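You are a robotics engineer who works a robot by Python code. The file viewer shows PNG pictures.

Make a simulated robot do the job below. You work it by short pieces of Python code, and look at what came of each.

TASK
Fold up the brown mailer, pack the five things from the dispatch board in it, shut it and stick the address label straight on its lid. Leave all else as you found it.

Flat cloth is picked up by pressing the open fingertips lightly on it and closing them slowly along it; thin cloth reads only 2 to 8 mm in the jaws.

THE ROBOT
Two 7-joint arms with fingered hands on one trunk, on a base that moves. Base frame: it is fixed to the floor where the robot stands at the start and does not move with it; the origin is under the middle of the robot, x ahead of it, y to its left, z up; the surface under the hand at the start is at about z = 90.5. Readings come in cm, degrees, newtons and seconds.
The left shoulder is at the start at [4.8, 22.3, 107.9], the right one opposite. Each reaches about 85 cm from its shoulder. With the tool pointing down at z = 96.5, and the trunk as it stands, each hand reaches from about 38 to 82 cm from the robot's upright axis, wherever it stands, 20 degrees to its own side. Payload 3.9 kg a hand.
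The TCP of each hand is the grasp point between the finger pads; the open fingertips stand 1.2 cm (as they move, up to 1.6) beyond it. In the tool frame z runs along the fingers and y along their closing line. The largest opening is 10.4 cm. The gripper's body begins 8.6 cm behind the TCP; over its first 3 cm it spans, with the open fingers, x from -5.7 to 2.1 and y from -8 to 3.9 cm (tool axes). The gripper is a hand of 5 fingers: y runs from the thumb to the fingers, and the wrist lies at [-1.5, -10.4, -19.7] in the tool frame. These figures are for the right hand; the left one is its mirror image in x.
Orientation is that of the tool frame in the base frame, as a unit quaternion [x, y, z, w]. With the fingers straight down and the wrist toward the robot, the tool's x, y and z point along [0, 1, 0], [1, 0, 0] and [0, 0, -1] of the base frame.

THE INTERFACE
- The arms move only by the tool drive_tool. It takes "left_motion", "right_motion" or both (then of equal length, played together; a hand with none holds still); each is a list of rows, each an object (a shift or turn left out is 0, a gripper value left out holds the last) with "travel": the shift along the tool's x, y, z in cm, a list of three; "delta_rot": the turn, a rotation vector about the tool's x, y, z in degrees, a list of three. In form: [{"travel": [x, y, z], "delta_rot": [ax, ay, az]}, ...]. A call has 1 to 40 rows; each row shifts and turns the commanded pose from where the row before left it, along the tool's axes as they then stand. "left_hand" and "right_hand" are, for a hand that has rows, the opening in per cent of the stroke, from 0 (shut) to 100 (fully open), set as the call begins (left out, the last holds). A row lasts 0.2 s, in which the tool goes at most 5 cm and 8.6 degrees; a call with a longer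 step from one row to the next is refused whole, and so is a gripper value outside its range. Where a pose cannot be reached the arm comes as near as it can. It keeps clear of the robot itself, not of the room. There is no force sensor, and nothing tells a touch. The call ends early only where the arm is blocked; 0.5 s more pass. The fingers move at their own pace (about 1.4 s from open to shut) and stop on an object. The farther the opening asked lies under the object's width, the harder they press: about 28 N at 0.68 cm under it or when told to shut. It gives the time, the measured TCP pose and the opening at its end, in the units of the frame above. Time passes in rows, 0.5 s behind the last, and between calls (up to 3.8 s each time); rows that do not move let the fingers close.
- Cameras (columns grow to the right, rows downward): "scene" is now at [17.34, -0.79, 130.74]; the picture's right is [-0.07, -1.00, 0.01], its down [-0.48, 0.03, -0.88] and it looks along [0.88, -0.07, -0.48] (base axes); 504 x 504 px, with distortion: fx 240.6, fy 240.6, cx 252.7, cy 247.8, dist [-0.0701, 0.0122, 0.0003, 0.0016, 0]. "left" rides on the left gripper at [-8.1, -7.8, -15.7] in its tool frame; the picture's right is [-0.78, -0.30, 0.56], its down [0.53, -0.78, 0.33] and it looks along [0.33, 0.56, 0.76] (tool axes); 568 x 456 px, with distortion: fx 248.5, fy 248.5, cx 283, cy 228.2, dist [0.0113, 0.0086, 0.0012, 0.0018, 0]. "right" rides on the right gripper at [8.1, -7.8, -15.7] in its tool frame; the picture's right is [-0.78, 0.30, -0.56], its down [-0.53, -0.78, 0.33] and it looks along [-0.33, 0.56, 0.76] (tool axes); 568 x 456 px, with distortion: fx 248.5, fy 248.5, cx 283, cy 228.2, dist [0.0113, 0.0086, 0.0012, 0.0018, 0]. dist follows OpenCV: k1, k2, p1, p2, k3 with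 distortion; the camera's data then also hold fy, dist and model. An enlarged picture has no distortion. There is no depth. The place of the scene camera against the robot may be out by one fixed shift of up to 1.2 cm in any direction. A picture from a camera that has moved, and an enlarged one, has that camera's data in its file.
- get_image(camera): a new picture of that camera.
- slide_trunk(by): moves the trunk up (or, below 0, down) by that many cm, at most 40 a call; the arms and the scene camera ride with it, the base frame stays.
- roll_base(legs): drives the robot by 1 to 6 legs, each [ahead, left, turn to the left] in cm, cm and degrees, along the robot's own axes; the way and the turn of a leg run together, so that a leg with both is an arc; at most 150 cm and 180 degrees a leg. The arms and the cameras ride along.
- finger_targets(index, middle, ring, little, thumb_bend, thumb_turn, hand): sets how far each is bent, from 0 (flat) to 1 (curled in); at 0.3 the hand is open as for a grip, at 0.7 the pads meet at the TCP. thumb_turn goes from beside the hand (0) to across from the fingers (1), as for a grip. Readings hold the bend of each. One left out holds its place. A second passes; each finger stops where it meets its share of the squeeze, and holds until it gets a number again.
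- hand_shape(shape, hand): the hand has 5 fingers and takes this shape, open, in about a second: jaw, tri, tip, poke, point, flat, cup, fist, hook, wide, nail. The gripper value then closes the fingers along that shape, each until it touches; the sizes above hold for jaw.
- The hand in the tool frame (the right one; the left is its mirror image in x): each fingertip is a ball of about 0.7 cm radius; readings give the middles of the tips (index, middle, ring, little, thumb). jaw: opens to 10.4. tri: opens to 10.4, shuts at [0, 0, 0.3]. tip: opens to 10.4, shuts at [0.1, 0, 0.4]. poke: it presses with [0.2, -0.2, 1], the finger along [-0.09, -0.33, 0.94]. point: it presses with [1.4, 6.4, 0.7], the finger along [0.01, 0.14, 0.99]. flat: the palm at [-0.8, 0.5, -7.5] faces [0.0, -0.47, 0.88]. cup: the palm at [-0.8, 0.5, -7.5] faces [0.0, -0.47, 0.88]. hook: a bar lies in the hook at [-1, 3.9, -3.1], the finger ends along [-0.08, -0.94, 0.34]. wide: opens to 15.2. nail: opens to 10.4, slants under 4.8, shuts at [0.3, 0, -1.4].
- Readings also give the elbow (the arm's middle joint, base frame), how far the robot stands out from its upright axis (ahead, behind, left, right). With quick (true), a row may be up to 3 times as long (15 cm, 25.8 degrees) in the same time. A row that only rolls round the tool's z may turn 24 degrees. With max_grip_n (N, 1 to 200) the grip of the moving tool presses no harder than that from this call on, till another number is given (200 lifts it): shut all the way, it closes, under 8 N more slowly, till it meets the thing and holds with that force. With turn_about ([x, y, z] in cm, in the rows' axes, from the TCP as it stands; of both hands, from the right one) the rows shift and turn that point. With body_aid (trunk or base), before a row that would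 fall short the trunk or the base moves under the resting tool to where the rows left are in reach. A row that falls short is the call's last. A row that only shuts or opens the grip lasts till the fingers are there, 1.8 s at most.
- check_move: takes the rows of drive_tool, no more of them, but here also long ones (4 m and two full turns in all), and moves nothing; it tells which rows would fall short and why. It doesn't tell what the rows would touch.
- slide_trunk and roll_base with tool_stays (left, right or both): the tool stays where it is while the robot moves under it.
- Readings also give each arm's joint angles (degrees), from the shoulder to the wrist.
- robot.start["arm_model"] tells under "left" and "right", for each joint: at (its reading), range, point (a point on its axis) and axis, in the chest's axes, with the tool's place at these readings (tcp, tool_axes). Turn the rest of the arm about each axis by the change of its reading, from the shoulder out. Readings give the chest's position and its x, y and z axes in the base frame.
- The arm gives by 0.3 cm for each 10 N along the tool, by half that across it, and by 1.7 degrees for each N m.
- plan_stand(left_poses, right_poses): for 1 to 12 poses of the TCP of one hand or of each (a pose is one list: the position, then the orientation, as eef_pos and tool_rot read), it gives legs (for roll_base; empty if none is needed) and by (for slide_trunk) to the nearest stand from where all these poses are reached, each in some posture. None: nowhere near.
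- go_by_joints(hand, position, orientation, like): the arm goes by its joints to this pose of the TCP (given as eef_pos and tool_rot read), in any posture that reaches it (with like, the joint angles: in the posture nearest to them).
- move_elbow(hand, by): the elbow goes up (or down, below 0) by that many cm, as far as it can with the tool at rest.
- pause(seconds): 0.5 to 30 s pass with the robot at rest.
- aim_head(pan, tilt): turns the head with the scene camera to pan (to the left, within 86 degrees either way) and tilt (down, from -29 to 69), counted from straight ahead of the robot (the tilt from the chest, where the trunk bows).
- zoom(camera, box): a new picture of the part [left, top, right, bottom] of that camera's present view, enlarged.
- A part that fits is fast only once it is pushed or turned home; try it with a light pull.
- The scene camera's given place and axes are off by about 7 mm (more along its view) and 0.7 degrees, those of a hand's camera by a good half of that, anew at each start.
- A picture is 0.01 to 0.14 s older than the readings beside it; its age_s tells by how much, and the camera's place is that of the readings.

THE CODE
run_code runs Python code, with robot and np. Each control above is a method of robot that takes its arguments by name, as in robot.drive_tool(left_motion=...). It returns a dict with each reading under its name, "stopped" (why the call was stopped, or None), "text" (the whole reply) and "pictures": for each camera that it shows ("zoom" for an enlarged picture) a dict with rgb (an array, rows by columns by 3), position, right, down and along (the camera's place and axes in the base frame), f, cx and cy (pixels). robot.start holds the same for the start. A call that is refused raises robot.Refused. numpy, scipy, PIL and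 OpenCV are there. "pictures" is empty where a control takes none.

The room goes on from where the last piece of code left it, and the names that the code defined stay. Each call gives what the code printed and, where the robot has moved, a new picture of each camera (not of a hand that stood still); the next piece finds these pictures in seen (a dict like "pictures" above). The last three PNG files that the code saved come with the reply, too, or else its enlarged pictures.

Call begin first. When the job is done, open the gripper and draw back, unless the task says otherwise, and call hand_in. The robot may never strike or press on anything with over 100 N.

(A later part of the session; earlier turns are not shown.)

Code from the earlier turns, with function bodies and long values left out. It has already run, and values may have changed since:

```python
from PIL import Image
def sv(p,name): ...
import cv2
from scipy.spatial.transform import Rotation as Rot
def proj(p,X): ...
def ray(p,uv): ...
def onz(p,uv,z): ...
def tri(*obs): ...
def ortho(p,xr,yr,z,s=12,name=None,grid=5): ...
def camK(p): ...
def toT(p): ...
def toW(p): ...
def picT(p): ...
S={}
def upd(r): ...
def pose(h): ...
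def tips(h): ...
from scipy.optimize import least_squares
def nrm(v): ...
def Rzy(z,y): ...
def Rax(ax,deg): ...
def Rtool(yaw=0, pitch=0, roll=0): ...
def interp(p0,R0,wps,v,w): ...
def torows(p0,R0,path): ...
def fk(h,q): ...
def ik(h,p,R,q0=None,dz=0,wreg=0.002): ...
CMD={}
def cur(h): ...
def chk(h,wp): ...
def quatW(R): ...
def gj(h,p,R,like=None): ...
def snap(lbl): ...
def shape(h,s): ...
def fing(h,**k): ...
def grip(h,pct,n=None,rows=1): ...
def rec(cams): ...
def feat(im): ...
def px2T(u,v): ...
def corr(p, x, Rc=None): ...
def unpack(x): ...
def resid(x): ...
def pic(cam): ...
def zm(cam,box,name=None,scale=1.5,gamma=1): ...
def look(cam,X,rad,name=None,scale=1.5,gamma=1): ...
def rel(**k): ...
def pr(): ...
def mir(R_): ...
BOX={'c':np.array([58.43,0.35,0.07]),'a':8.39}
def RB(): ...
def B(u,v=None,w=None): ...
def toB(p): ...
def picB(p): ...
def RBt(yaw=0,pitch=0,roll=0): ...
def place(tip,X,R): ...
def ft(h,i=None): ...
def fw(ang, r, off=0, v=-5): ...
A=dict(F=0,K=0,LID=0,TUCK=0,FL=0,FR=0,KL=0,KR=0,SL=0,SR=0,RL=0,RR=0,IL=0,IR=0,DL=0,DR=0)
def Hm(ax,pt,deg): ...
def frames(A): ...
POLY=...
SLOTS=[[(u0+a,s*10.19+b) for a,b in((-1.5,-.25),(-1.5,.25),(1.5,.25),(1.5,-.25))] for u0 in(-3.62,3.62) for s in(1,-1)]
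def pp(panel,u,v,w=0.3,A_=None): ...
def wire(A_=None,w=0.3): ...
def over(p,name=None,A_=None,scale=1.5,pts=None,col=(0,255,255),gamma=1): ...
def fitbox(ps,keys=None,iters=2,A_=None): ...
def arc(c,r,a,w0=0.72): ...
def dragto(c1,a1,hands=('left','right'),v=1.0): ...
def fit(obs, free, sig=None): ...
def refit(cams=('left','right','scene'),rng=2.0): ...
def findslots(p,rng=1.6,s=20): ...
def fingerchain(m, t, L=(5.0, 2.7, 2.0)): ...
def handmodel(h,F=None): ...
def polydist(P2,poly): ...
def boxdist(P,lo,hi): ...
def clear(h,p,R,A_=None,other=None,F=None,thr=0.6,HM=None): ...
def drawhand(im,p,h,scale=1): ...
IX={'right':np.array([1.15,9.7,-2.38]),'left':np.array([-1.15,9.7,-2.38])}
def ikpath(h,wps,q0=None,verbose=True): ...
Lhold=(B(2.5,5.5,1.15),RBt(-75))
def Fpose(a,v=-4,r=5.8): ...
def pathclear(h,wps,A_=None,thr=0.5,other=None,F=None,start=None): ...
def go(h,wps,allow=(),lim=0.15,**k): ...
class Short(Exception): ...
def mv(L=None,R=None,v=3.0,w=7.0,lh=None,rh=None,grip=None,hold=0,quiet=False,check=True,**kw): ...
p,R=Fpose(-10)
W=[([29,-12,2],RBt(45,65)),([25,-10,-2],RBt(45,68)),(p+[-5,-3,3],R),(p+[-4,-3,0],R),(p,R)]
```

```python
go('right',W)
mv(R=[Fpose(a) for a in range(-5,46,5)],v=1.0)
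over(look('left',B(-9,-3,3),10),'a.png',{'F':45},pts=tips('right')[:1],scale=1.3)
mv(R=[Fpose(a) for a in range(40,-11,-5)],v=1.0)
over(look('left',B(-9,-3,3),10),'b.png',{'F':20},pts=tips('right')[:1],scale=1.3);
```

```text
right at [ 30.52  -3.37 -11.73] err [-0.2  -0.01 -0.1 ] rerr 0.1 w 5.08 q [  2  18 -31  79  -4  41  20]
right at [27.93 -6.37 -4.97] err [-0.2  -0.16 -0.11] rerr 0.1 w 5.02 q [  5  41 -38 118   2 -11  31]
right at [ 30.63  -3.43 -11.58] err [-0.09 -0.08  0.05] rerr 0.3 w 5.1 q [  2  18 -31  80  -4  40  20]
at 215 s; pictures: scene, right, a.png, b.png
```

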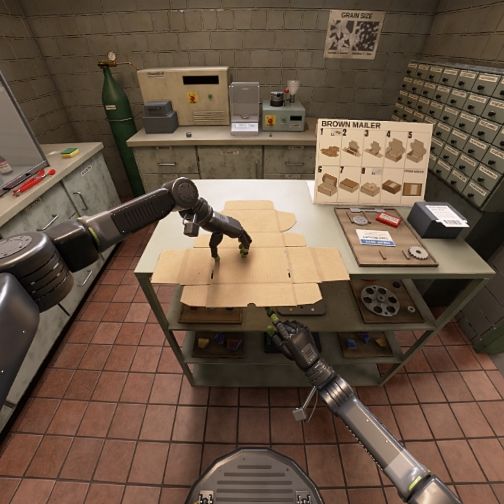

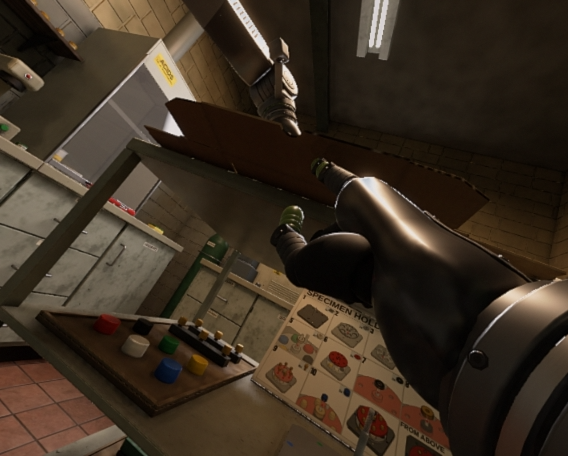

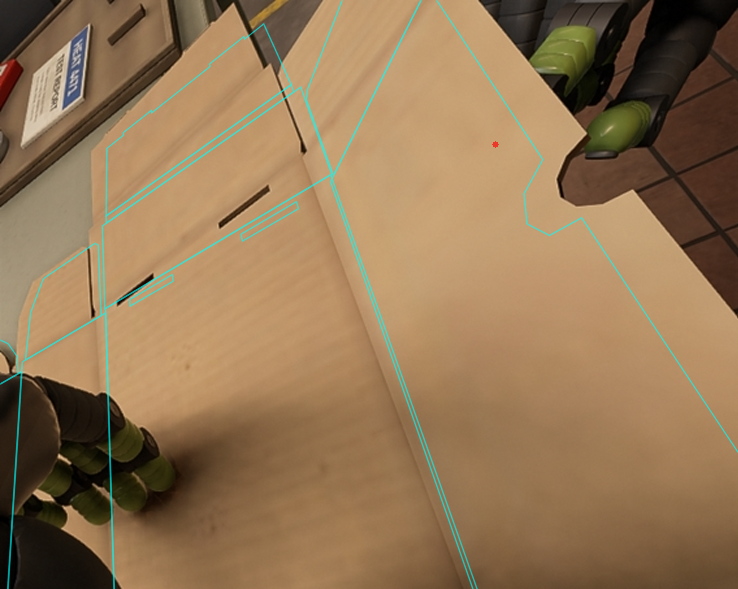

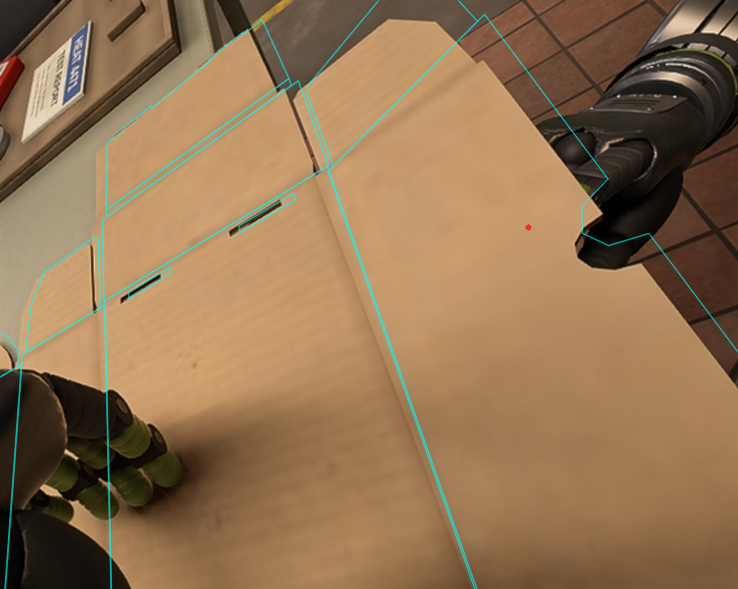

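```python
HINGE={'F':[((-6.9,-10.5),(-6.9,10.5))],'K':[((6.95,-10.5),(6.95,10.5))]}
def cutsegs():
    segs=[]
    def ishinge(k,a,b):
        (u0,v0),(u1,v1)=a,b; v0,v1=abs(v0),abs(v1)
        same_u=abs(u0-u1)<1e-6; same_v=abs(a[1]-b[1])<1e-6
        if k=='BASE' or k=='K': return True
        if k=='LID': return True
        if k=='F': return (same_u and abs(u0+6.9)<.01) or (same_v and abs(v0-10.5)<.01)
        if k=='TUCK': return same_u and abs(u0-27.75)<.01
        if k[0] in 'FK': return same_v and abs(v0-10.5)<.01
        if k[0]=='D': return same_v and abs(v0-9.7)<.01
        if k[0] in 'SR': return same_v
        if k[0]=='I': return same_v and abs(v0-18.8)<.01
    for k,P in POLY.items():
        for i in range(len(P)):
            a,b=P[i],P[(i+1)%len(P)]; segs.append((k,a,b,ishinge(k,a,b)))
    for s in SLOTS:
        c=np.mean(s,0); segs.append(('BASE',(c[0]-1.4,c[1]-.22),(c[0]+1.4,c[1]-.22),False)); segs.append(('BASE',(c[0]-1.4,c[1]+.22),(c[0]+1.4,c[1]+.22),False))
    return segs
SAMP=[]
for k,a,b,hg in cutsegs():
    a,b=np.array(a,float),np.array(b,float); L_=np.linalg.norm(b-a)
    if L_<0.8: continue
    n=max(1,int(L_/0.7))
    for t in (np.arange(n)+0.5)/n: SAMP.append((k,a+(b-a)*t,(b-a)/L_,hg))
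SP_k=np.array([s[0] for s in SAMP]); SP_x=np.array([np.r_[s[1],0.15,1] for s in SAMP]); SP_d=np.array([np.r_[s[2],0,0] for s in SAMP]); SP_h=np.array([s[3] for s in SAMP])
def samples():
    T=frames(A); M=np.array([T[k] for k in SP_k])
    X=np.einsum('nij,nj->ni',M,SP_x)[:,:3]; D=np.einsum('nij,nj->ni',M,SP_d)[:,:3]; Nn=M[:,:3,2]
    return B(X),D@RB().T,Nn@RB().T
def armspheres():
    P=[];Rr=[]
    for h in('left','right'):
        a,r_,_=handmodel(h); p,R=pose(h); P.append(p+a@R.T); Rr.append(r_+0.25)
        _,_,pts=fk(h,S[h+'_joint angles'])
        for a_,b_ in((pts[3],pts[5]),(pts[1],pts[3])): P.append(np.linspace(a_,b_,14)); Rr.append(np.full(14,5.8))
    return np.concatenate(P),np.concatenate(Rr)
def visible(c,X,sph,ks=None):
    T=frames(A); cb=toB(c); Xb=toB(X); vis=np.ones(len(X),bool); L_=np.linalg.norm(Xb-cb,axis=1)
    for k,poly in POLY.items():
        R_,t_=T[k][:3,:3],T[k][:3,3]; c2=(cb-t_)@R_; X2=(Xb-t_)@R_
        s=(0.15-c2[2])/(X2[:,2]-c2[2]+1e-9); H=c2+(X2-c2)*s[:,None]
        vis&=~((s>0)&((1-s)*L_>0.7)&(polydist(H[:,:2],poly)<0.12)&((SP_k if ks is None else ks)!=k))
    P,Rr=sph; d=(X-c)/L_[:,None]; t=(P-c)@d.T; ok=np.linalg.norm(P-c,axis=1)>Rr+2.5
    dist2=((P-c)**2).sum(1)[:,None]-t**2
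    vis&=~((dist2<Rr[:,None]**2)&(t>0)&(t<L_)&ok[:,None]).any(0)
    return vis
def setp(free,x):
    for k,val in zip(free,x):
        if k in 'xyz': BOX['c']['xyz'.index(k)]=val
        elif k in('a','p','r'): BOX[k]=val
        else: A[k]=float(val)
def getp(free): return np.array([BOX['c']['xyz'.index(k)] if k in 'xyz' else BOX.get(k,0) if k in('a','p','r') else A[k] for k in free],float)
def RB(): return Rax([0,0,1],BOX['a'])@Rax([0,1,0],BOX.get('p',0))@Rax([1,0,0],BOX.get('r',0))
def efit(ps,free,rngs=(1.2,0.7,0.4,0.25,0.25),verbose=True):
    sph=armspheres(); ims=[cv2.GaussianBlur(np.log(p['rgb'].astype(np.float32)+15),(0,0),0.8) for p in ps]
    x_in=getp(free)
    for rng in rngs:
        X,D,Nn=samples(); obs=[]
        for p,im in zip(ps,ims):
            c=p['position']; side=np.sign(((c-X)*Nn).sum(1)); Xs=X+Nn*side[:,None]*0.08
            uv=proj(p,Xs); t=proj(p,Xs+D*0.1)-uv; tl=np.linalg.norm(t,axis=1); n=np.stack([-t[:,1],t[:,0]],1)/tl[:,None]
            k=np.linalg.norm(X-c,axis=1)/p['f']; H,W=im.shape[:2]
            ok=visible(c,X,sph)&~SP_h&(uv[:,0]>4)&(uv[:,0]<W-5)&(uv[:,1]>4)&(uv[:,1]<H-5)&(tl*k>0.02); idx=np.where(ok)[0]
            if not len(idx): obs.append(None); continue
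            ss=np.linspace(-1,1,41); off=ss[None]*np.maximum(rng/k[idx],2.5)[:,None]
            def smp(o):
                q=uv[idx,None]+o[...,None]*n[idx,None]; return cv2.remap(im,q[...,0].astype(np.float32),q[...,1].astype(np.float32),cv2.INTER_LINEAR,borderMode=cv2.BORDER_REPLICATE)
            g=np.linalg.norm(smp(off+1)-smp(off-1),axis=2); gw=np.minimum(g,0.6)*(1-0.35*ss**2); j=gw.argmax(1); gm=g[np.arange(len(idx)),j]
            good=(gm>0.1)&(j>0)&(j<40); tgt=uv[idx]+off[np.arange(len(idx)),j][:,None]*n[idx]
            obs.append((idx[good],tgt[good],n[idx][good],k[idx][good],side[idx][good]))
        x0=getp(free); sg=np.array([2 if k in 'xyz' else 10 if k in('a','p','r') else 30 for k in free])
        def f(x):
            setp(free,x); X,D,Nn=samples(); o=[(x-x0)/sg*0.3]
            for p,ob in zip(ps,obs):
                if ob is None or not len(ob[0]): continue
                idx,tgt,n,k,side=ob; o.append(((proj(p,X[idx]+Nn[idx]*side[:,None]*0.08)-tgt)*n).sum(1)*k)
            return np.nan_to_num(np.concatenate(o))
        s=least_squares(f,x0,loss='cauchy',f_scale=max(0.12,rng*0.3),max_nfev=12); setp(free,s.x)
    if verbose:
        cnt={}
        for ob in obs:
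            if ob is not None:
                for k in SP_k[ob[0]]: cnt[k]=cnt.get(k,0)+1
        print('fit',{k:round(float(v),1 if k not in 'xyz' else 2) for k,v in zip(free,s.x)},'med res',round(float(np.median(np.abs(s.fun))),2),'n',{k:cnt.get(k,0) for k in free if k in A})
def over(p,name=None,A_=None,scale=1.5,pts=None,col=(0,255,255),gamma=1):
    old=dict(A); A.update(A_ or {})
    a=p['rgb'] if gamma==1 else np.clip(255*(p['rgb']/255.)**gamma,0,255).astype(np.uint8)
    im=cv2.resize(a,None,fx=scale,fy=scale,interpolation=cv2.INTER_CUBIC); ov=im.copy()
    X,D,Nn=samples(); vis=visible(p['position'],X,armspheres())
    u0=(proj(p,X-D*0.25)+.5)*scale-.5; u1=(proj(p,X+D*0.25)+.5)*scale-.5
    for a_,b_,v_ in zip(u0,u1,vis):
        if v_ and np.all(np.abs(a_)<5000) and np.all(np.abs(b_)<5000): cv2.line(ov,tuple(int(x*16) for x in a_),tuple(int(x*16) for x in b_),col,1,cv2.LINE_AA,4)
    for X in (pts if pts is not None else []):
        u=(proj(p,X)+0.5)*scale-0.5
        if np.all(np.abs(u)<5000): cv2.circle(ov,(int(u[0]),int(u[1])),3,(255,0,0),-1)
    im=cv2.addWeighted(im,0.25,ov,0.75,0); A.update(old)
    if name: Image.fromarray(im).save(name)
    return im
def views(rad=26,cen=(3,0,3)): return [pic('left'),pic('right'),look('scene',B(*cen),rad)]
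A['F']=10
ps=views(); efit(ps,['x','y','a','F'])
over(ps[0],'a.png'); over(ps[2],'b.png',scale=2);
```

```text
fit {'x': 43.33, 'y': 1.94, 'a': 1.5, 'F': 5.9} med res 0.03 n {'F': 79}
at 215 s; pictures: a.png, b.png
```

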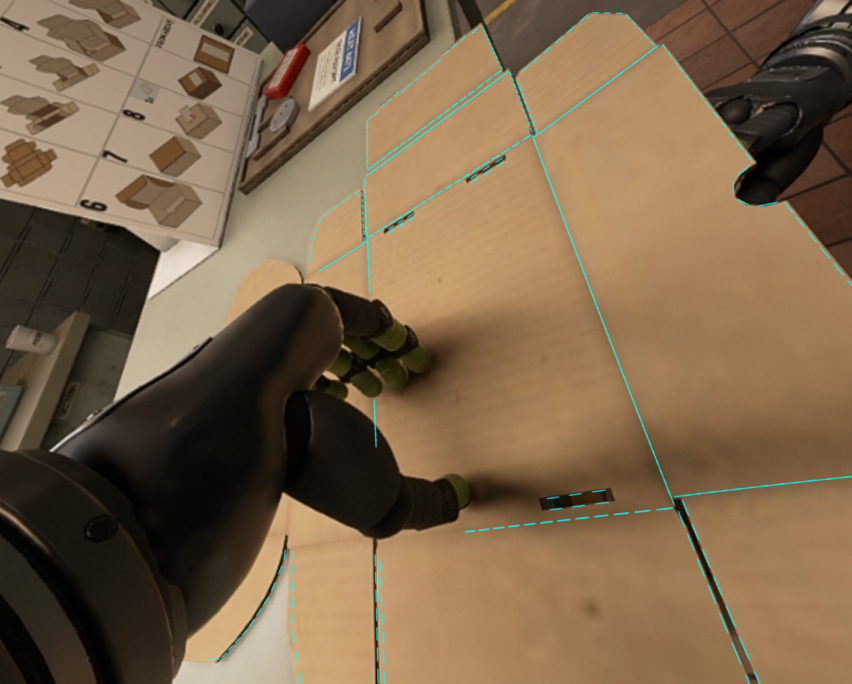

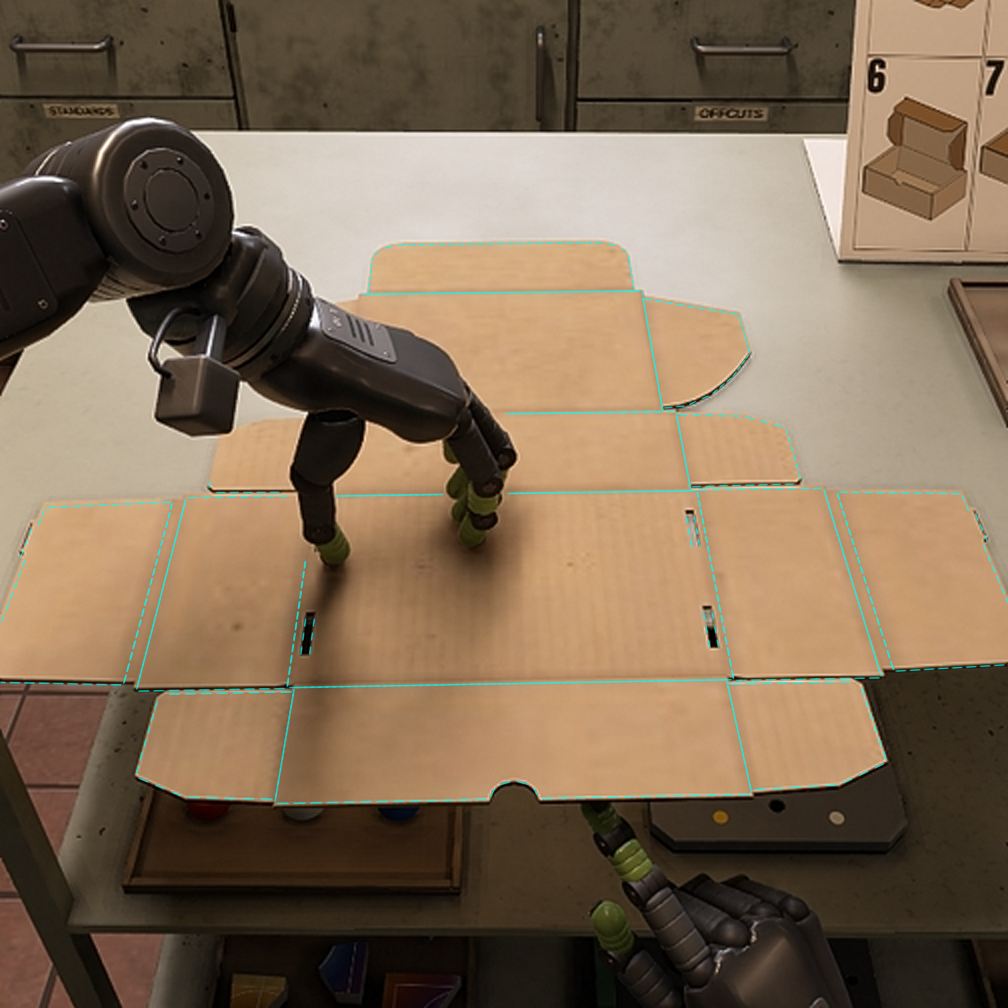

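```python
mv(L=(cur('left')[0]+[0,0,2],None),v=1)
grip('left',90); print(ft('left'))
Lhold=(B(0.6,1.0,0.85),RBt(-90))
for a in (90,125,140):
    p,R=Fpose(a,-3); print(a,clear('right',p,R,{'F':a},other=Lhold),{k:v for k,v in clear('left',*Lhold,{'F':a},other=False).items() if k[0]=='F'})
mv(L=[(Lhold[0]+[0,0,2.3],Lhold[1])]); mv(L=Lhold,v=0.6)
mv(R=[Fpose(a,-3) for a in range(-5,91,5)],v=1.0)
A['F']=88; ps=views(); efit(ps,['x','y','a','F']); over(ps[0],'a.png')
```

```text
left at [45.47  7.56  3.22] err [-0.03  0.06 -0.  ] rerr 0.2 w 5.76 q [ 85  23 -86  60 110 -60 -46]
[[-0.6   5.43  0.45]
 [ 1.07  5.44  0.43]
 [ 2.73  5.46  0.05]
 [ 4.24  5.01 -1.54]
 [-0.04 -5.41  0.37]]
90 {'F:t0': 0.1} {}
125 {'F:t0': 0.2} {}
140 {'F:t0': 0.2, 'HAND:f0-f0': 1.2} {'F:f0': 0.4}
left at [43.91  3.    3.07] err [ 0.    0.05 -0.15] rerr 0.2 w 9.49 q [ 84  16 -83  53 112 -67 -58]
left at [43.85  2.9   1.44] err [-0.05 -0.05  0.52] rerr 0.6 w 9.43 q [ 82  16 -83  52 111 -66 -60]
right at [29.81 -7.88  0.77] err [-0.2  -0.13  0.01] rerr 0.6 w 4.94 q [ 46  51 -60 124  38 -48  30]
fit {'x': 43.75, 'y': 1.8, 'a': 1.7, 'F': 82.3} med res 0.03 n {'F': 76}
at 224 s; pictures: scene, right, left, a.png
```

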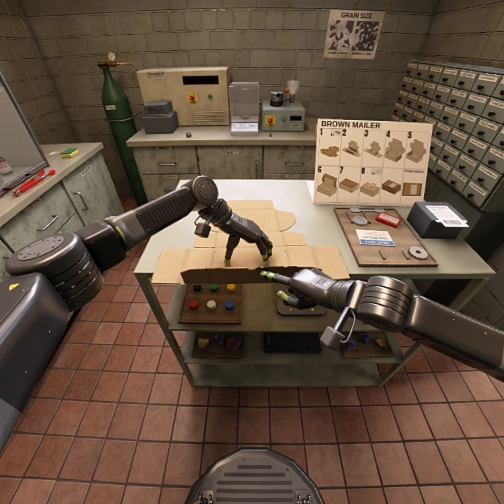

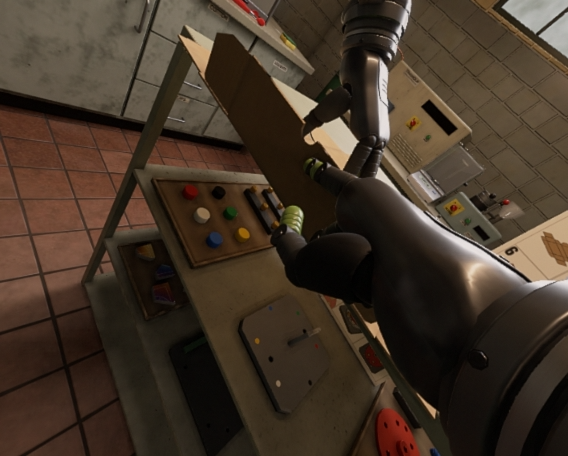

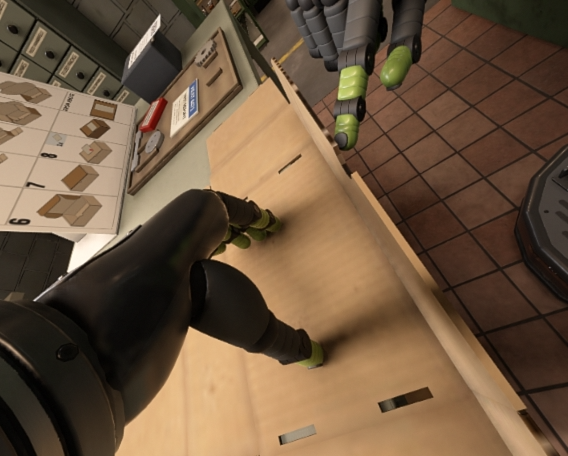

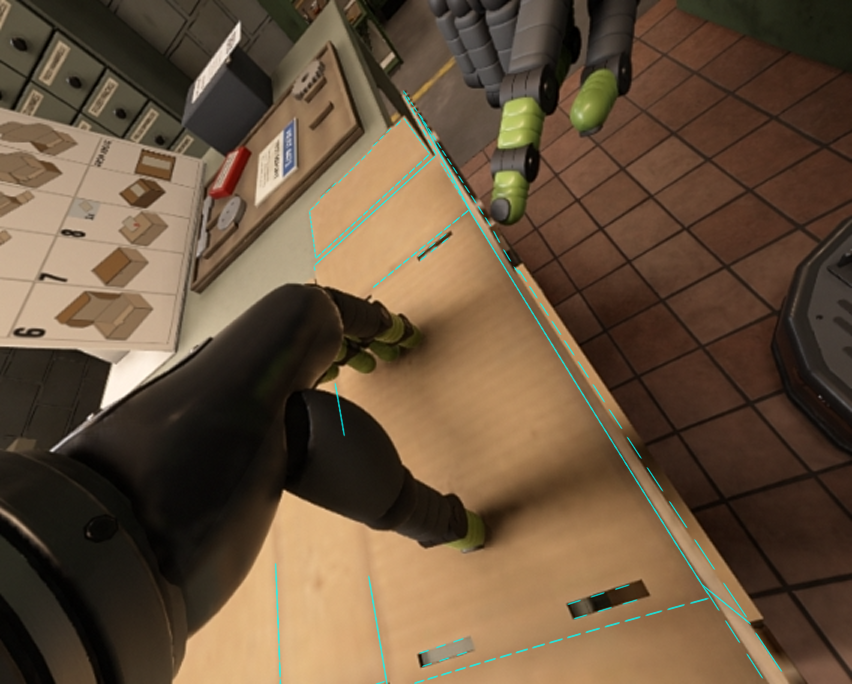

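```python
print(ft('right',0))
mv(R=[Fpose(a,-3) for a in range(95,131,5)],v=1.0)
A['F']=122; ps=views(); efit(ps,['x','y','a','F']); over(ps[0],'a.png'); print(ft('right',0))
mv(R=[Fpose(a,-3) for a in range(125,44,-10)],v=1.5)
best=None
A['F']=90; ps=views(); efit(ps,['x','y','a','F'],rngs=(2,1.2,0.7,0.4,0.25)); over(ps[0],'b.png')
```

```text
[ 1.35  9.47 -2.27]
right at [33.62 -8.66  4.42] err [0.27 0.09 0.53] rerr 1.7 w 5.42 q [ 67  39 -63 107  63 -74  20]
fit {'x': 44.16, 'y': 1.46, 'a': 4.2, 'F': 120.0} med res 0.04 n {'F': 56}
[ 1.72  9.99 -2.96]
right at [29.79 -7.08 -4.82] err [-0.07 -0.26  0.04] rerr 0.1 w 4.99 q [ 13  46 -44 113  13  -6  27]
fit {'x': 44.26, 'y': 1.33, 'a': 4.7, 'F': 84.7} med res 0.03 n {'F': 43}
at 230 s; pictures: scene, right, a.png, b.png
```

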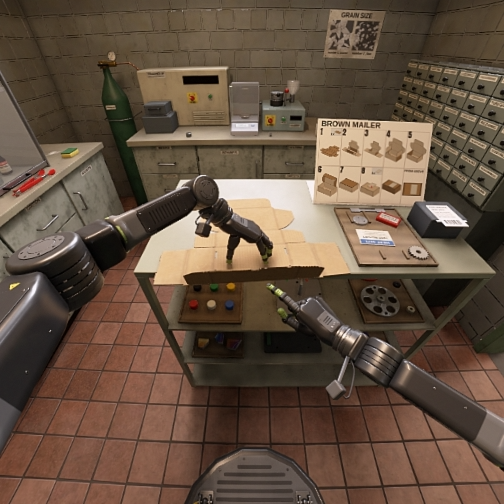

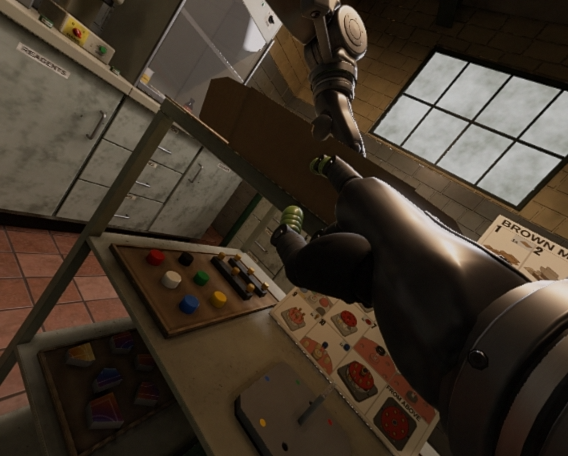

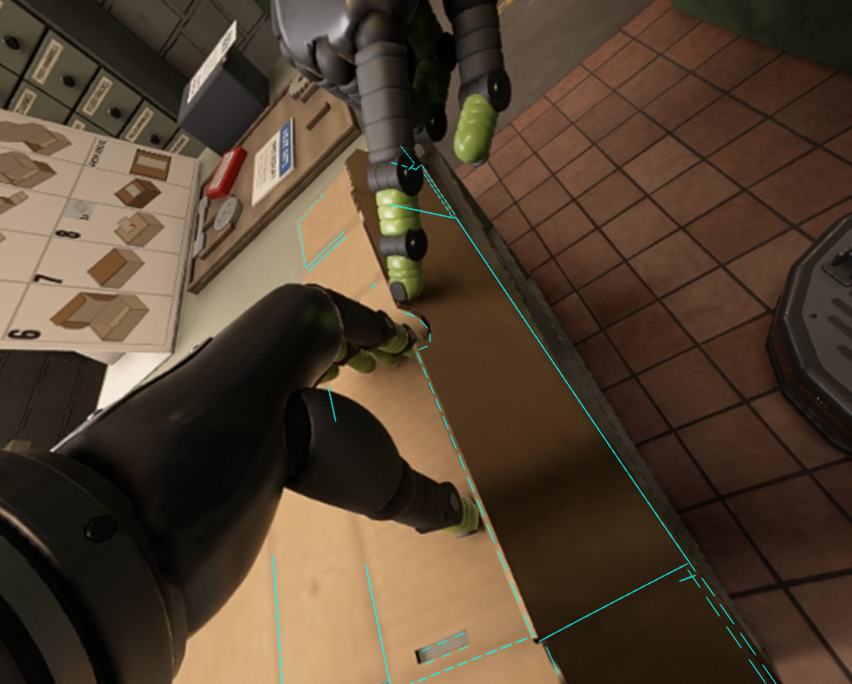

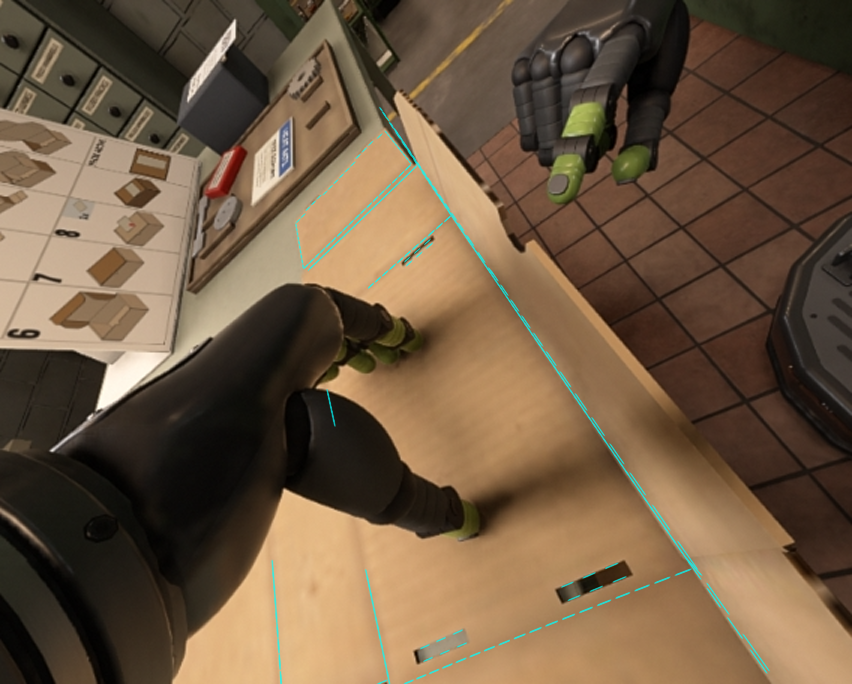

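```python
A['F']=68; efit(ps,['F']); over(ps[0],'a.png')
upd(robot.pause(seconds=15))
ps=views(); efit(ps,['x','y','a','F','FL','FR']); over(ps[2],'b.png',scale=2);
```

```text
fit {'F': 72.6} med res 0.03 n {'F': 68}
fit {'x': 44.31, 'y': 1.39, 'a': 4.6, 'F': 72.5, 'FL': -0.4, 'FR': 0.0} med res 0.02 n {'F': 73, 'FL': 50, 'FR': 41}
at 245 s; pictures: scene, a.png, b.png
```

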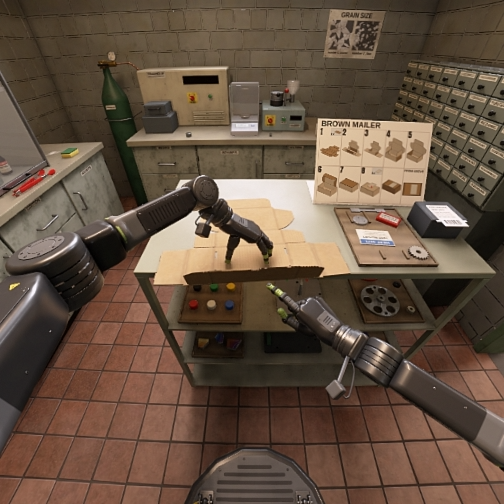

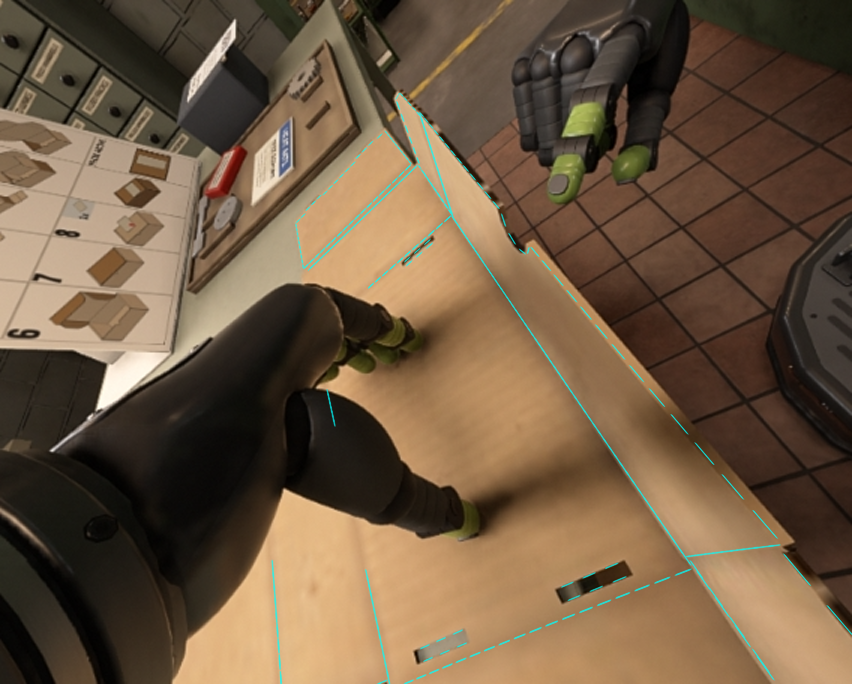

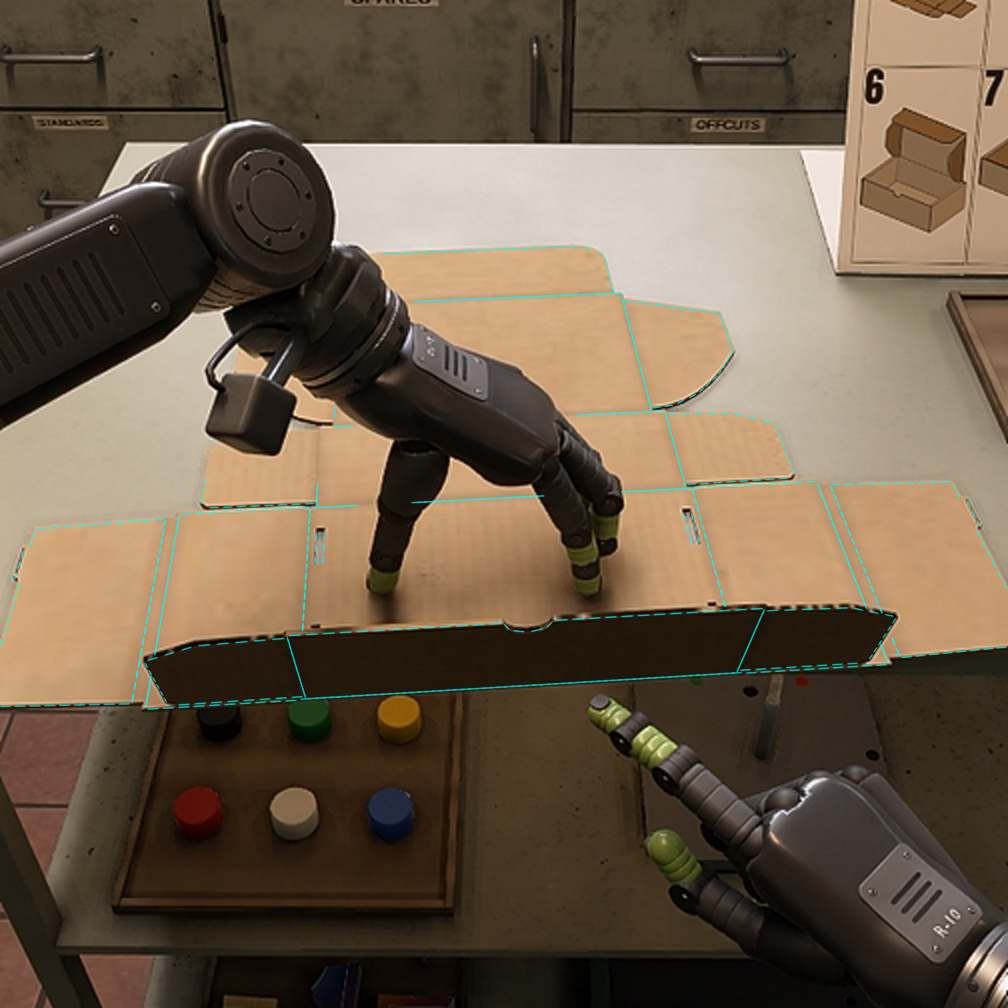

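```python
A['FL']=A['FR']=0
mv(L=(cur('left')[0]+[0,0,2],None),v=1,quiet=True)
Lhold=(B(2.4,0.5,0.85),RBt(-90))
def Fpose(a,v=-4,r=5.8): return place(IX['right'],pp('F',-6.9-r,v,-0.75,{'F':a}),RBt(25,62-0.5*max(a,0)))
for a in (60,90,125,140,150):
    p,R=Fpose(a,2.2,6); print(a,clear('right',p,R,{'F':a},other=Lhold),{k:v for k,v in clear('left',*Lhold,{'F':a},other=False).items() if k[0]=='F'})
mv(L=[(Lhold[0]+[0,0,2.3],Lhold[1])],quiet=True); mv(L=Lhold,v=0.6)
go('right',Fpose(55,2.2,6))
def defl(h):
    p,R=pose(h); pc,Rc=cur(h); return np.round(np.degrees(Rot.from_matrix(R@Rc.T).as_rotvec()),1),np.round(p-pc,2)
for a0,a1 in((60,100),(100,112),(112,124),(124,134),(134,144)):
    mv(R=[Fpose(a,2.2,6) for a in np.linspace(a0,a1,5)[1:]],v=1.5,quiet=True)
    A['F']=A['F']+(a1-a0)*0.8 if a0>60 else 95
    efit([pic('left'),look('scene',B(0,0,3),26)],['x','y','a','F'],rngs=(1,0.5,0.3)); print(a1,defl('right'),ft('right',0))
    if np.linalg.norm(defl('right')[0])>3.5: break
over(pic('left'),'a.png');
```

```text
60 {'F:t0': 0.2} {}
90 {'F:t0': 0.2} {}
125 {'F:t0': 0.2} {}
140 {'F:t0': 0.2} {}
150 {'F:t0': 0.2} {}
left at [46.52  1.86  1.36] err [-0.14 -0.23  0.44] rerr 0.7 w 9.06 q [ 82   9 -82  40 112 -67 -62]
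right at [27.83 -1.68 -2.99] err [-0.05 -0.09 -0.15] rerr 0.1 w 5.07 q [  7  24 -39 126  -3 -45  26]
fit {'x': 44.3, 'y': 1.37, 'a': 4.5, 'F': 100.2} med res 0.04 n {'F': 55}
100 (array([-0.2,  0.1,  0.2]), array([ 0.04, -0.03, -0.05])) [ 1.19  9.58 -2.38]
fit {'x': 44.29, 'y': 1.36, 'a': 4.6, 'F': 111.6} med res 0.03 n {'F': 45}
112 (array([ 0.2, -0.6,  0.3]), array([-0.01,  0.14,  0.02])) [ 1.04  9.46 -2.07]
fit {'x': 44.27, 'y': 1.41, 'a': 4.3, 'F': 122.9} med res 0.04 n {'F': 39}
124 (array([ 0.1, -0.4,  0.2]), array([-0.04,  0.02,  0.06])) [ 0.82  9.42 -2.08]
fit {'x': 44.3, 'y': 1.44, 'a': 4.3, 'F': 131.2} med res 0.03 n {'F': 29}
134 (array([ 0. , -0.1,  0.2]), array([-0.14,  0.11,  0.14])) [ 0.75 10.14 -3.19]
fit {'x': 44.39, 'y': 1.5, 'a': 4.0, 'F': 136.1} med res 0.03 n {'F': 25}
144 (array([ 0.5, -0.4,  0. ]), array([-0.14,  0.06,  0.21])) [ 2.34  9.89 -2.99]
at 257 s; pictures: scene, right, left, a.png
```

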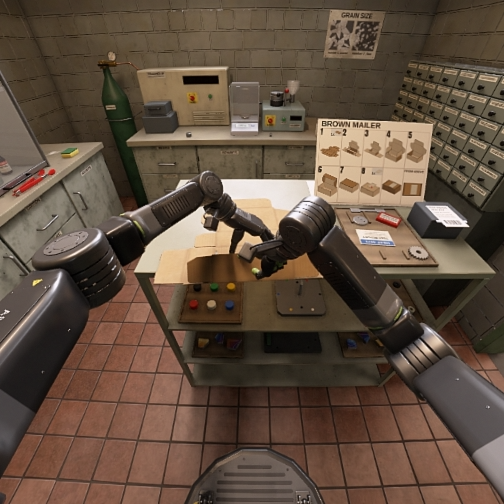

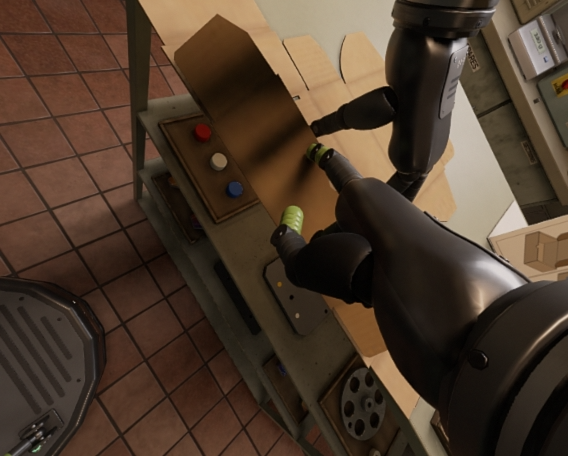

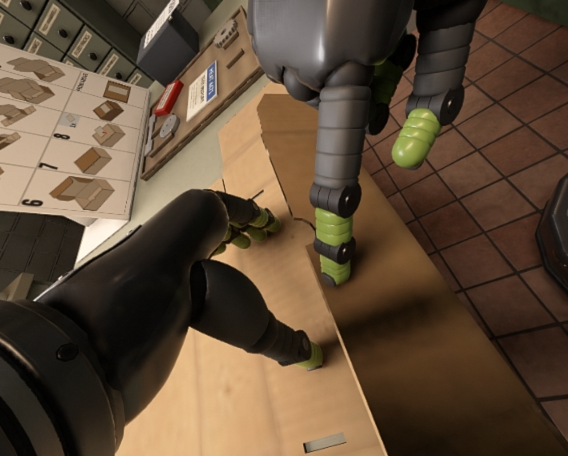

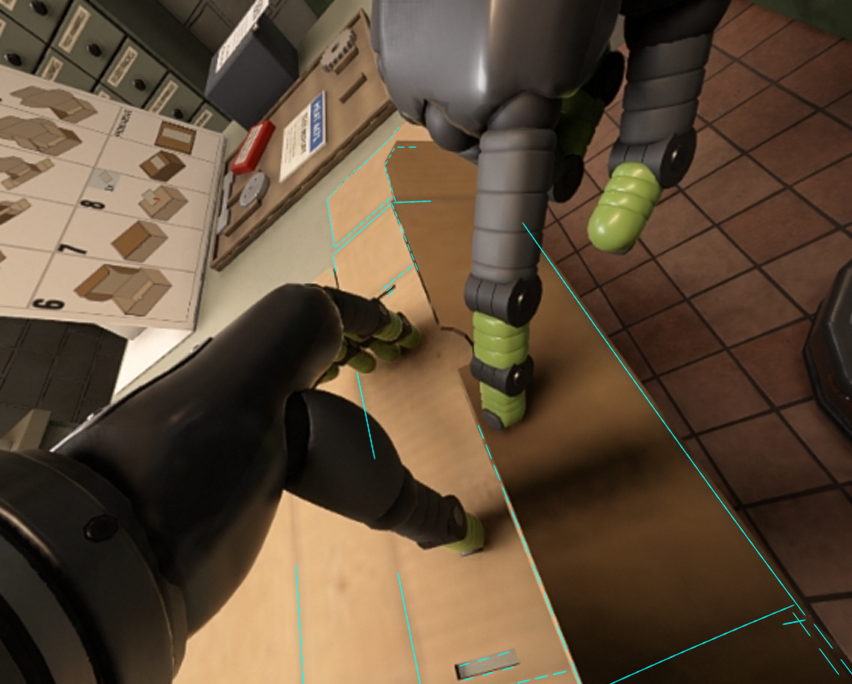

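```python
def scan(ps,k,vals,rng=0.25):
    # coarse search of one angle by edge strength
    sph=armspheres(); ims=[cv2.GaussianBlur(np.log(p['rgb'].astype(np.float32)+15),(0,0),1.0) for p in ps]; sc=[]
    A0=A[k]; X0_,_,_=samples(); A[k]=A0+10; X1_,_,_=samples(); dep=(np.linalg.norm(X1_-X0_,axis=1)>0.35)&~SP_h
    for val in vals:
        A[k]=val; X,D,Nn=samples(); tot=0;cnt=0
        for p,im in zip(ps,ims):
            uv=proj(p,X); t=proj(p,X+D*0.1)-uv; tl=np.linalg.norm(t,axis=1); n=np.stack([-t[:,1],t[:,0]],1)/tl[:,None]; kk=np.linalg.norm(X-p['position'],axis=1)/p['f']; H,W=im.shape[:2]
            idx=np.where(dep&visible(p['position'],X,sph)&(uv[:,0]>4)&(uv[:,0]<W-5)&(uv[:,1]>4)&(uv[:,1]<H-5))[0]
            if not len(idx): continue
            off=np.linspace(-1,1,7)[None]*np.maximum(rng/kk[idx],1.5)[:,None]
            def smp(o):
                q=uv[idx,None]+o[...,None]*n[idx,None]; return cv2.remap(im,q[...,0].astype(np.float32),q[...,1].astype(np.float32),cv2.INTER_LINEAR,borderMode=cv2.BORDER_REPLICATE)
            g=np.linalg.norm(smp(off+1)-smp(off-1),axis=2).max(1); tot+=np.minimum(g,0.3).sum(); cnt+=len(idx)
        sc.append(tot/(cnt+8))
    sc=np.array(sc); A[k]=float(vals[sc.argmax()]); return A[k]
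mv(R=[Fpose(a,2.2,6) for a in range(135,54,-10)],v=1.5,quiet=True)
ps=views(); print(scan(ps,'F',np.arange(65,110,3))); efit(ps,['x','y','a','F'],rngs=(0.5,0.3)); F1=A['F']
mv(R=[Fpose(a,2.2,6) for a in range(65,145,10)]+[Fpose(144,2.2,6)],v=1.5,quiet=True)
upd(robot.pause(seconds=12))
ps=views(); print(scan(ps,'F',np.arange(120,150,2))); efit(ps,['x','y','a','F'],rngs=(0.5,0.3))
mv(R=[Fpose(a,2.2,6) for a in range(135,54,-10)],v=1.5,quiet=True)
ps=views(); print(scan(ps,'F',np.arange(65,110,3))); efit(ps,['x','y','a','F'],rngs=(0.5,0.3)); over(ps[2],'a.png');
```

```text
98.0
fit {'x': 44.38, 'y': 1.47, 'a': 3.9, 'F': 99.1} med res 0.04 n {'F': 70}
138.0
fit {'x': 44.3, 'y': 1.51, 'a': 3.5, 'F': 140.6} med res 0.09 n {'F': 10}
92.0
fit {'x': 44.76, 'y': 1.55, 'a': 1.9, 'F': 90.1} med res 0.06 n {'F': 36}
at 276 s; pictures: scene, right, a.png
```

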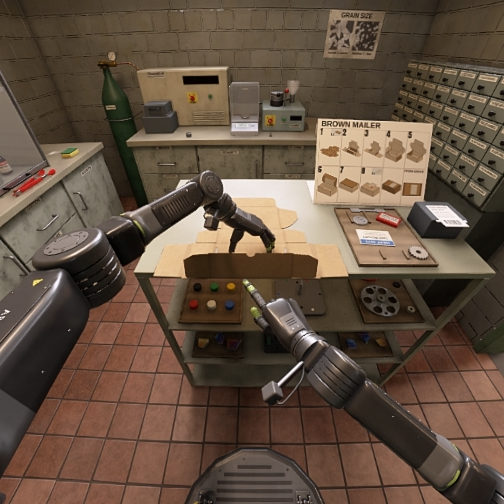

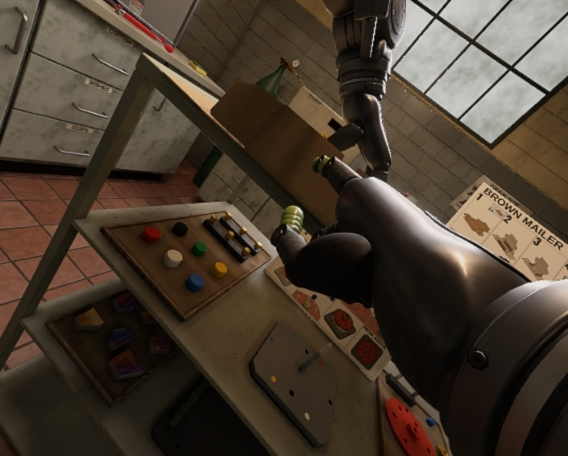

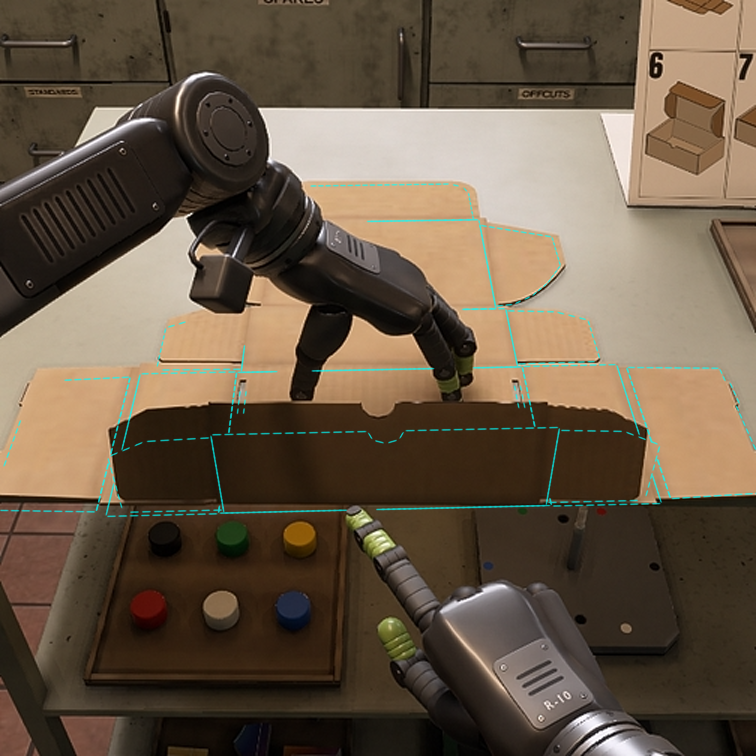

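```python
BOX['a']=0; BOX['c'][:2]=[45,2.1]; A['F']=105
efit(ps,['x','y','a','F'],rngs=(1.5,1,0.6,0.4,0.25)); over(ps[2],'a.png'); over(ps[0],'b.png');
```

```text
fit {'x': 45.25, 'y': 1.8, 'a': 0.1, 'F': 107.7} med res 0.04 n {'F': 68}
at 276 s; pictures: a.png, b.png
```

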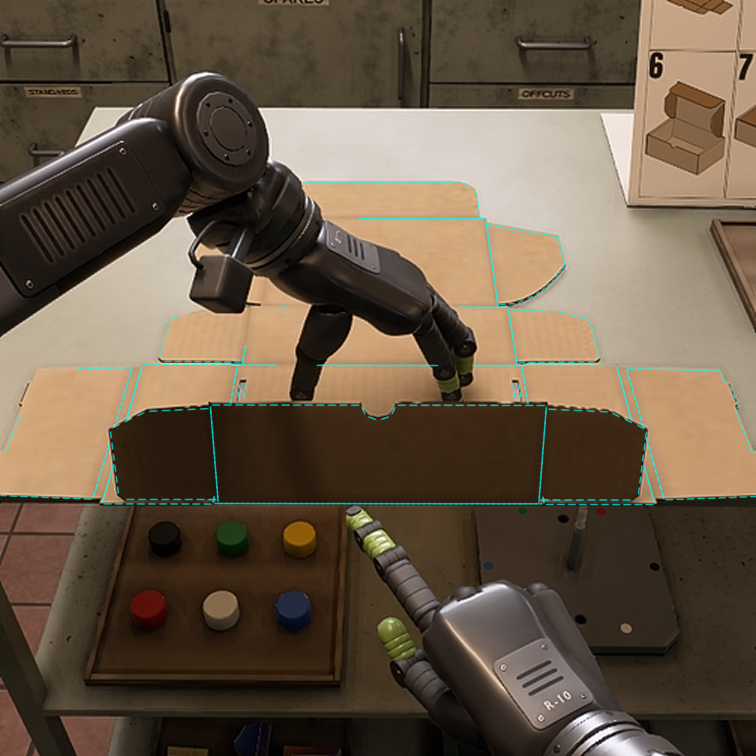

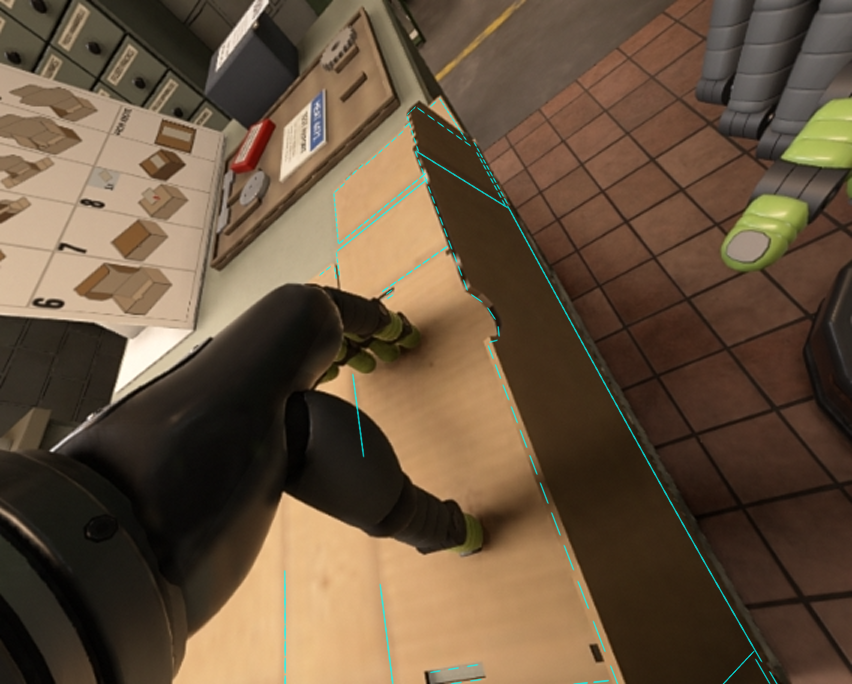

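```python
def Fin(a,v=2.5,r=5.6,pitch=-20): return place(IX['right'],pp('F',-6.9-r,v,1.05,{'F':a}),RBt(15,pitch))
mv(L=(cur('left')[0]+[0,0,2],None),v=1,quiet=True)
Lhold=(B(3.0,1.0,0.85),RBt(-90))
mv(L=[(Lhold[0]+[0,0,2.3],Lhold[1])],quiet=True); mv(L=Lhold,v=0.6)
for a in (112,90,62):
    print(a,clear('right',*Fin(a),{'F':min(a,108)}))
p,R=Fin(113)
W=[place(IX['right'],B(-13,0,12),RBt(25,20)),place(IX['right'],B(-6,2.5,11),RBt(15,-15)),(p+[0,0,4],R),(p,R)]
print(pathclear('right',W)); ikpath('right',W+[Fin(60)]);
```

```text
left at [48.3   2.59  1.45] err [ 0.05 -0.21  0.53] rerr 0.6 w 9.16 q [ 84  -1 -78  17 113 -76 -79]
112 {'F:f0': 0.1, 'F:t0': 0.1}
90 {'F:f0': 0.4, 'F:t0': 0.0}
62 {'F:t0': 0.1}
{'F:t0': 0.1, 'F:f0': 0.2}
right ik worst 0.0 qmin [  29.    8.  -53.   92.   11. -114.   32.] qmax [ 69.  21. -41. 138.  49. -90.  53.]
at 279 s; pictures: scene, left
```

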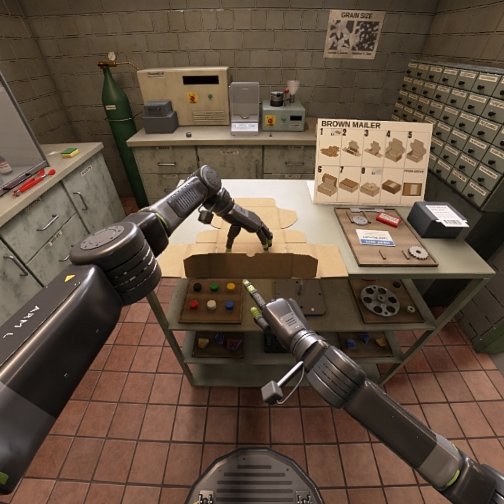

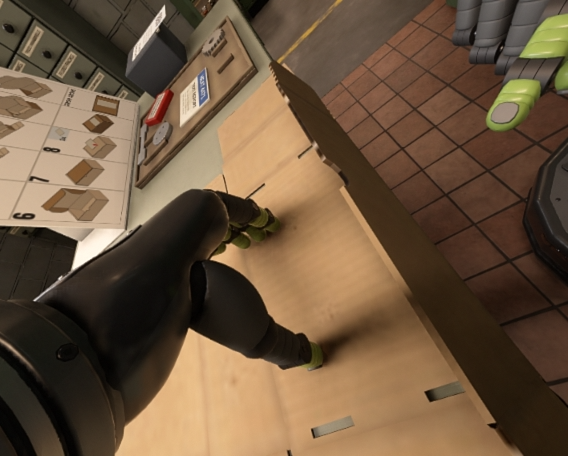

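```python
p,R=Fin(115,pitch=-18)
W=[place(IX['right'],B(-13,0,12),RBt(25,20)),place(IX['right'],B(-5,2.5,11),RBt(15,-12)),(p+[0,0,3],R),(p,R)]
go('right',W,allow=('F:',))
mv(R=[Fin(a,pitch=-18+(115-a)*0.35) for a in range(110,59,-5)],v=1.0)
upd(robot.pause(seconds=4))
A['F']=62; ps=views(); efit(ps,['x','y','a','F'])
mv(R=[Fin(a,pitch=-18+(115-a)*0.35) for a in range(70,116,10)],v=1.5)
A['F']=95; ps=views(); efit(ps,['x','y','a','F']); over(ps[0],'a.png');
```

```text
near: {'F:t0': 0.2, 'F:f0': 0.3}
right at [32.26  0.76  5.76] err [0.05 0.16 0.11] rerr 0.3 w 5.07 q [  65   11  -55   95   47 -106   48]
right at [27.37  0.66  2.93] err [ 0.06 -0.01  0.  ] rerr 0.2 w 5.51 q [ 57  21 -65 120  29 -99  62]
fit {'x': 45.12, 'y': 1.87, 'a': -0.2, 'F': 61.2} med res 0.05 n {'F': 40}
right at [31.56  0.63  5.56] err [-0.08 -0.08 -0.04] rerr 0.2 w 5.1 q [  66   14  -59   98   49 -104   51]
fit {'x': 45.12, 'y': 1.82, 'a': -0.1, 'F': 95.1} med res 0.05 n {'F': 23}
at 291 s; pictures: scene, right, a.png
```

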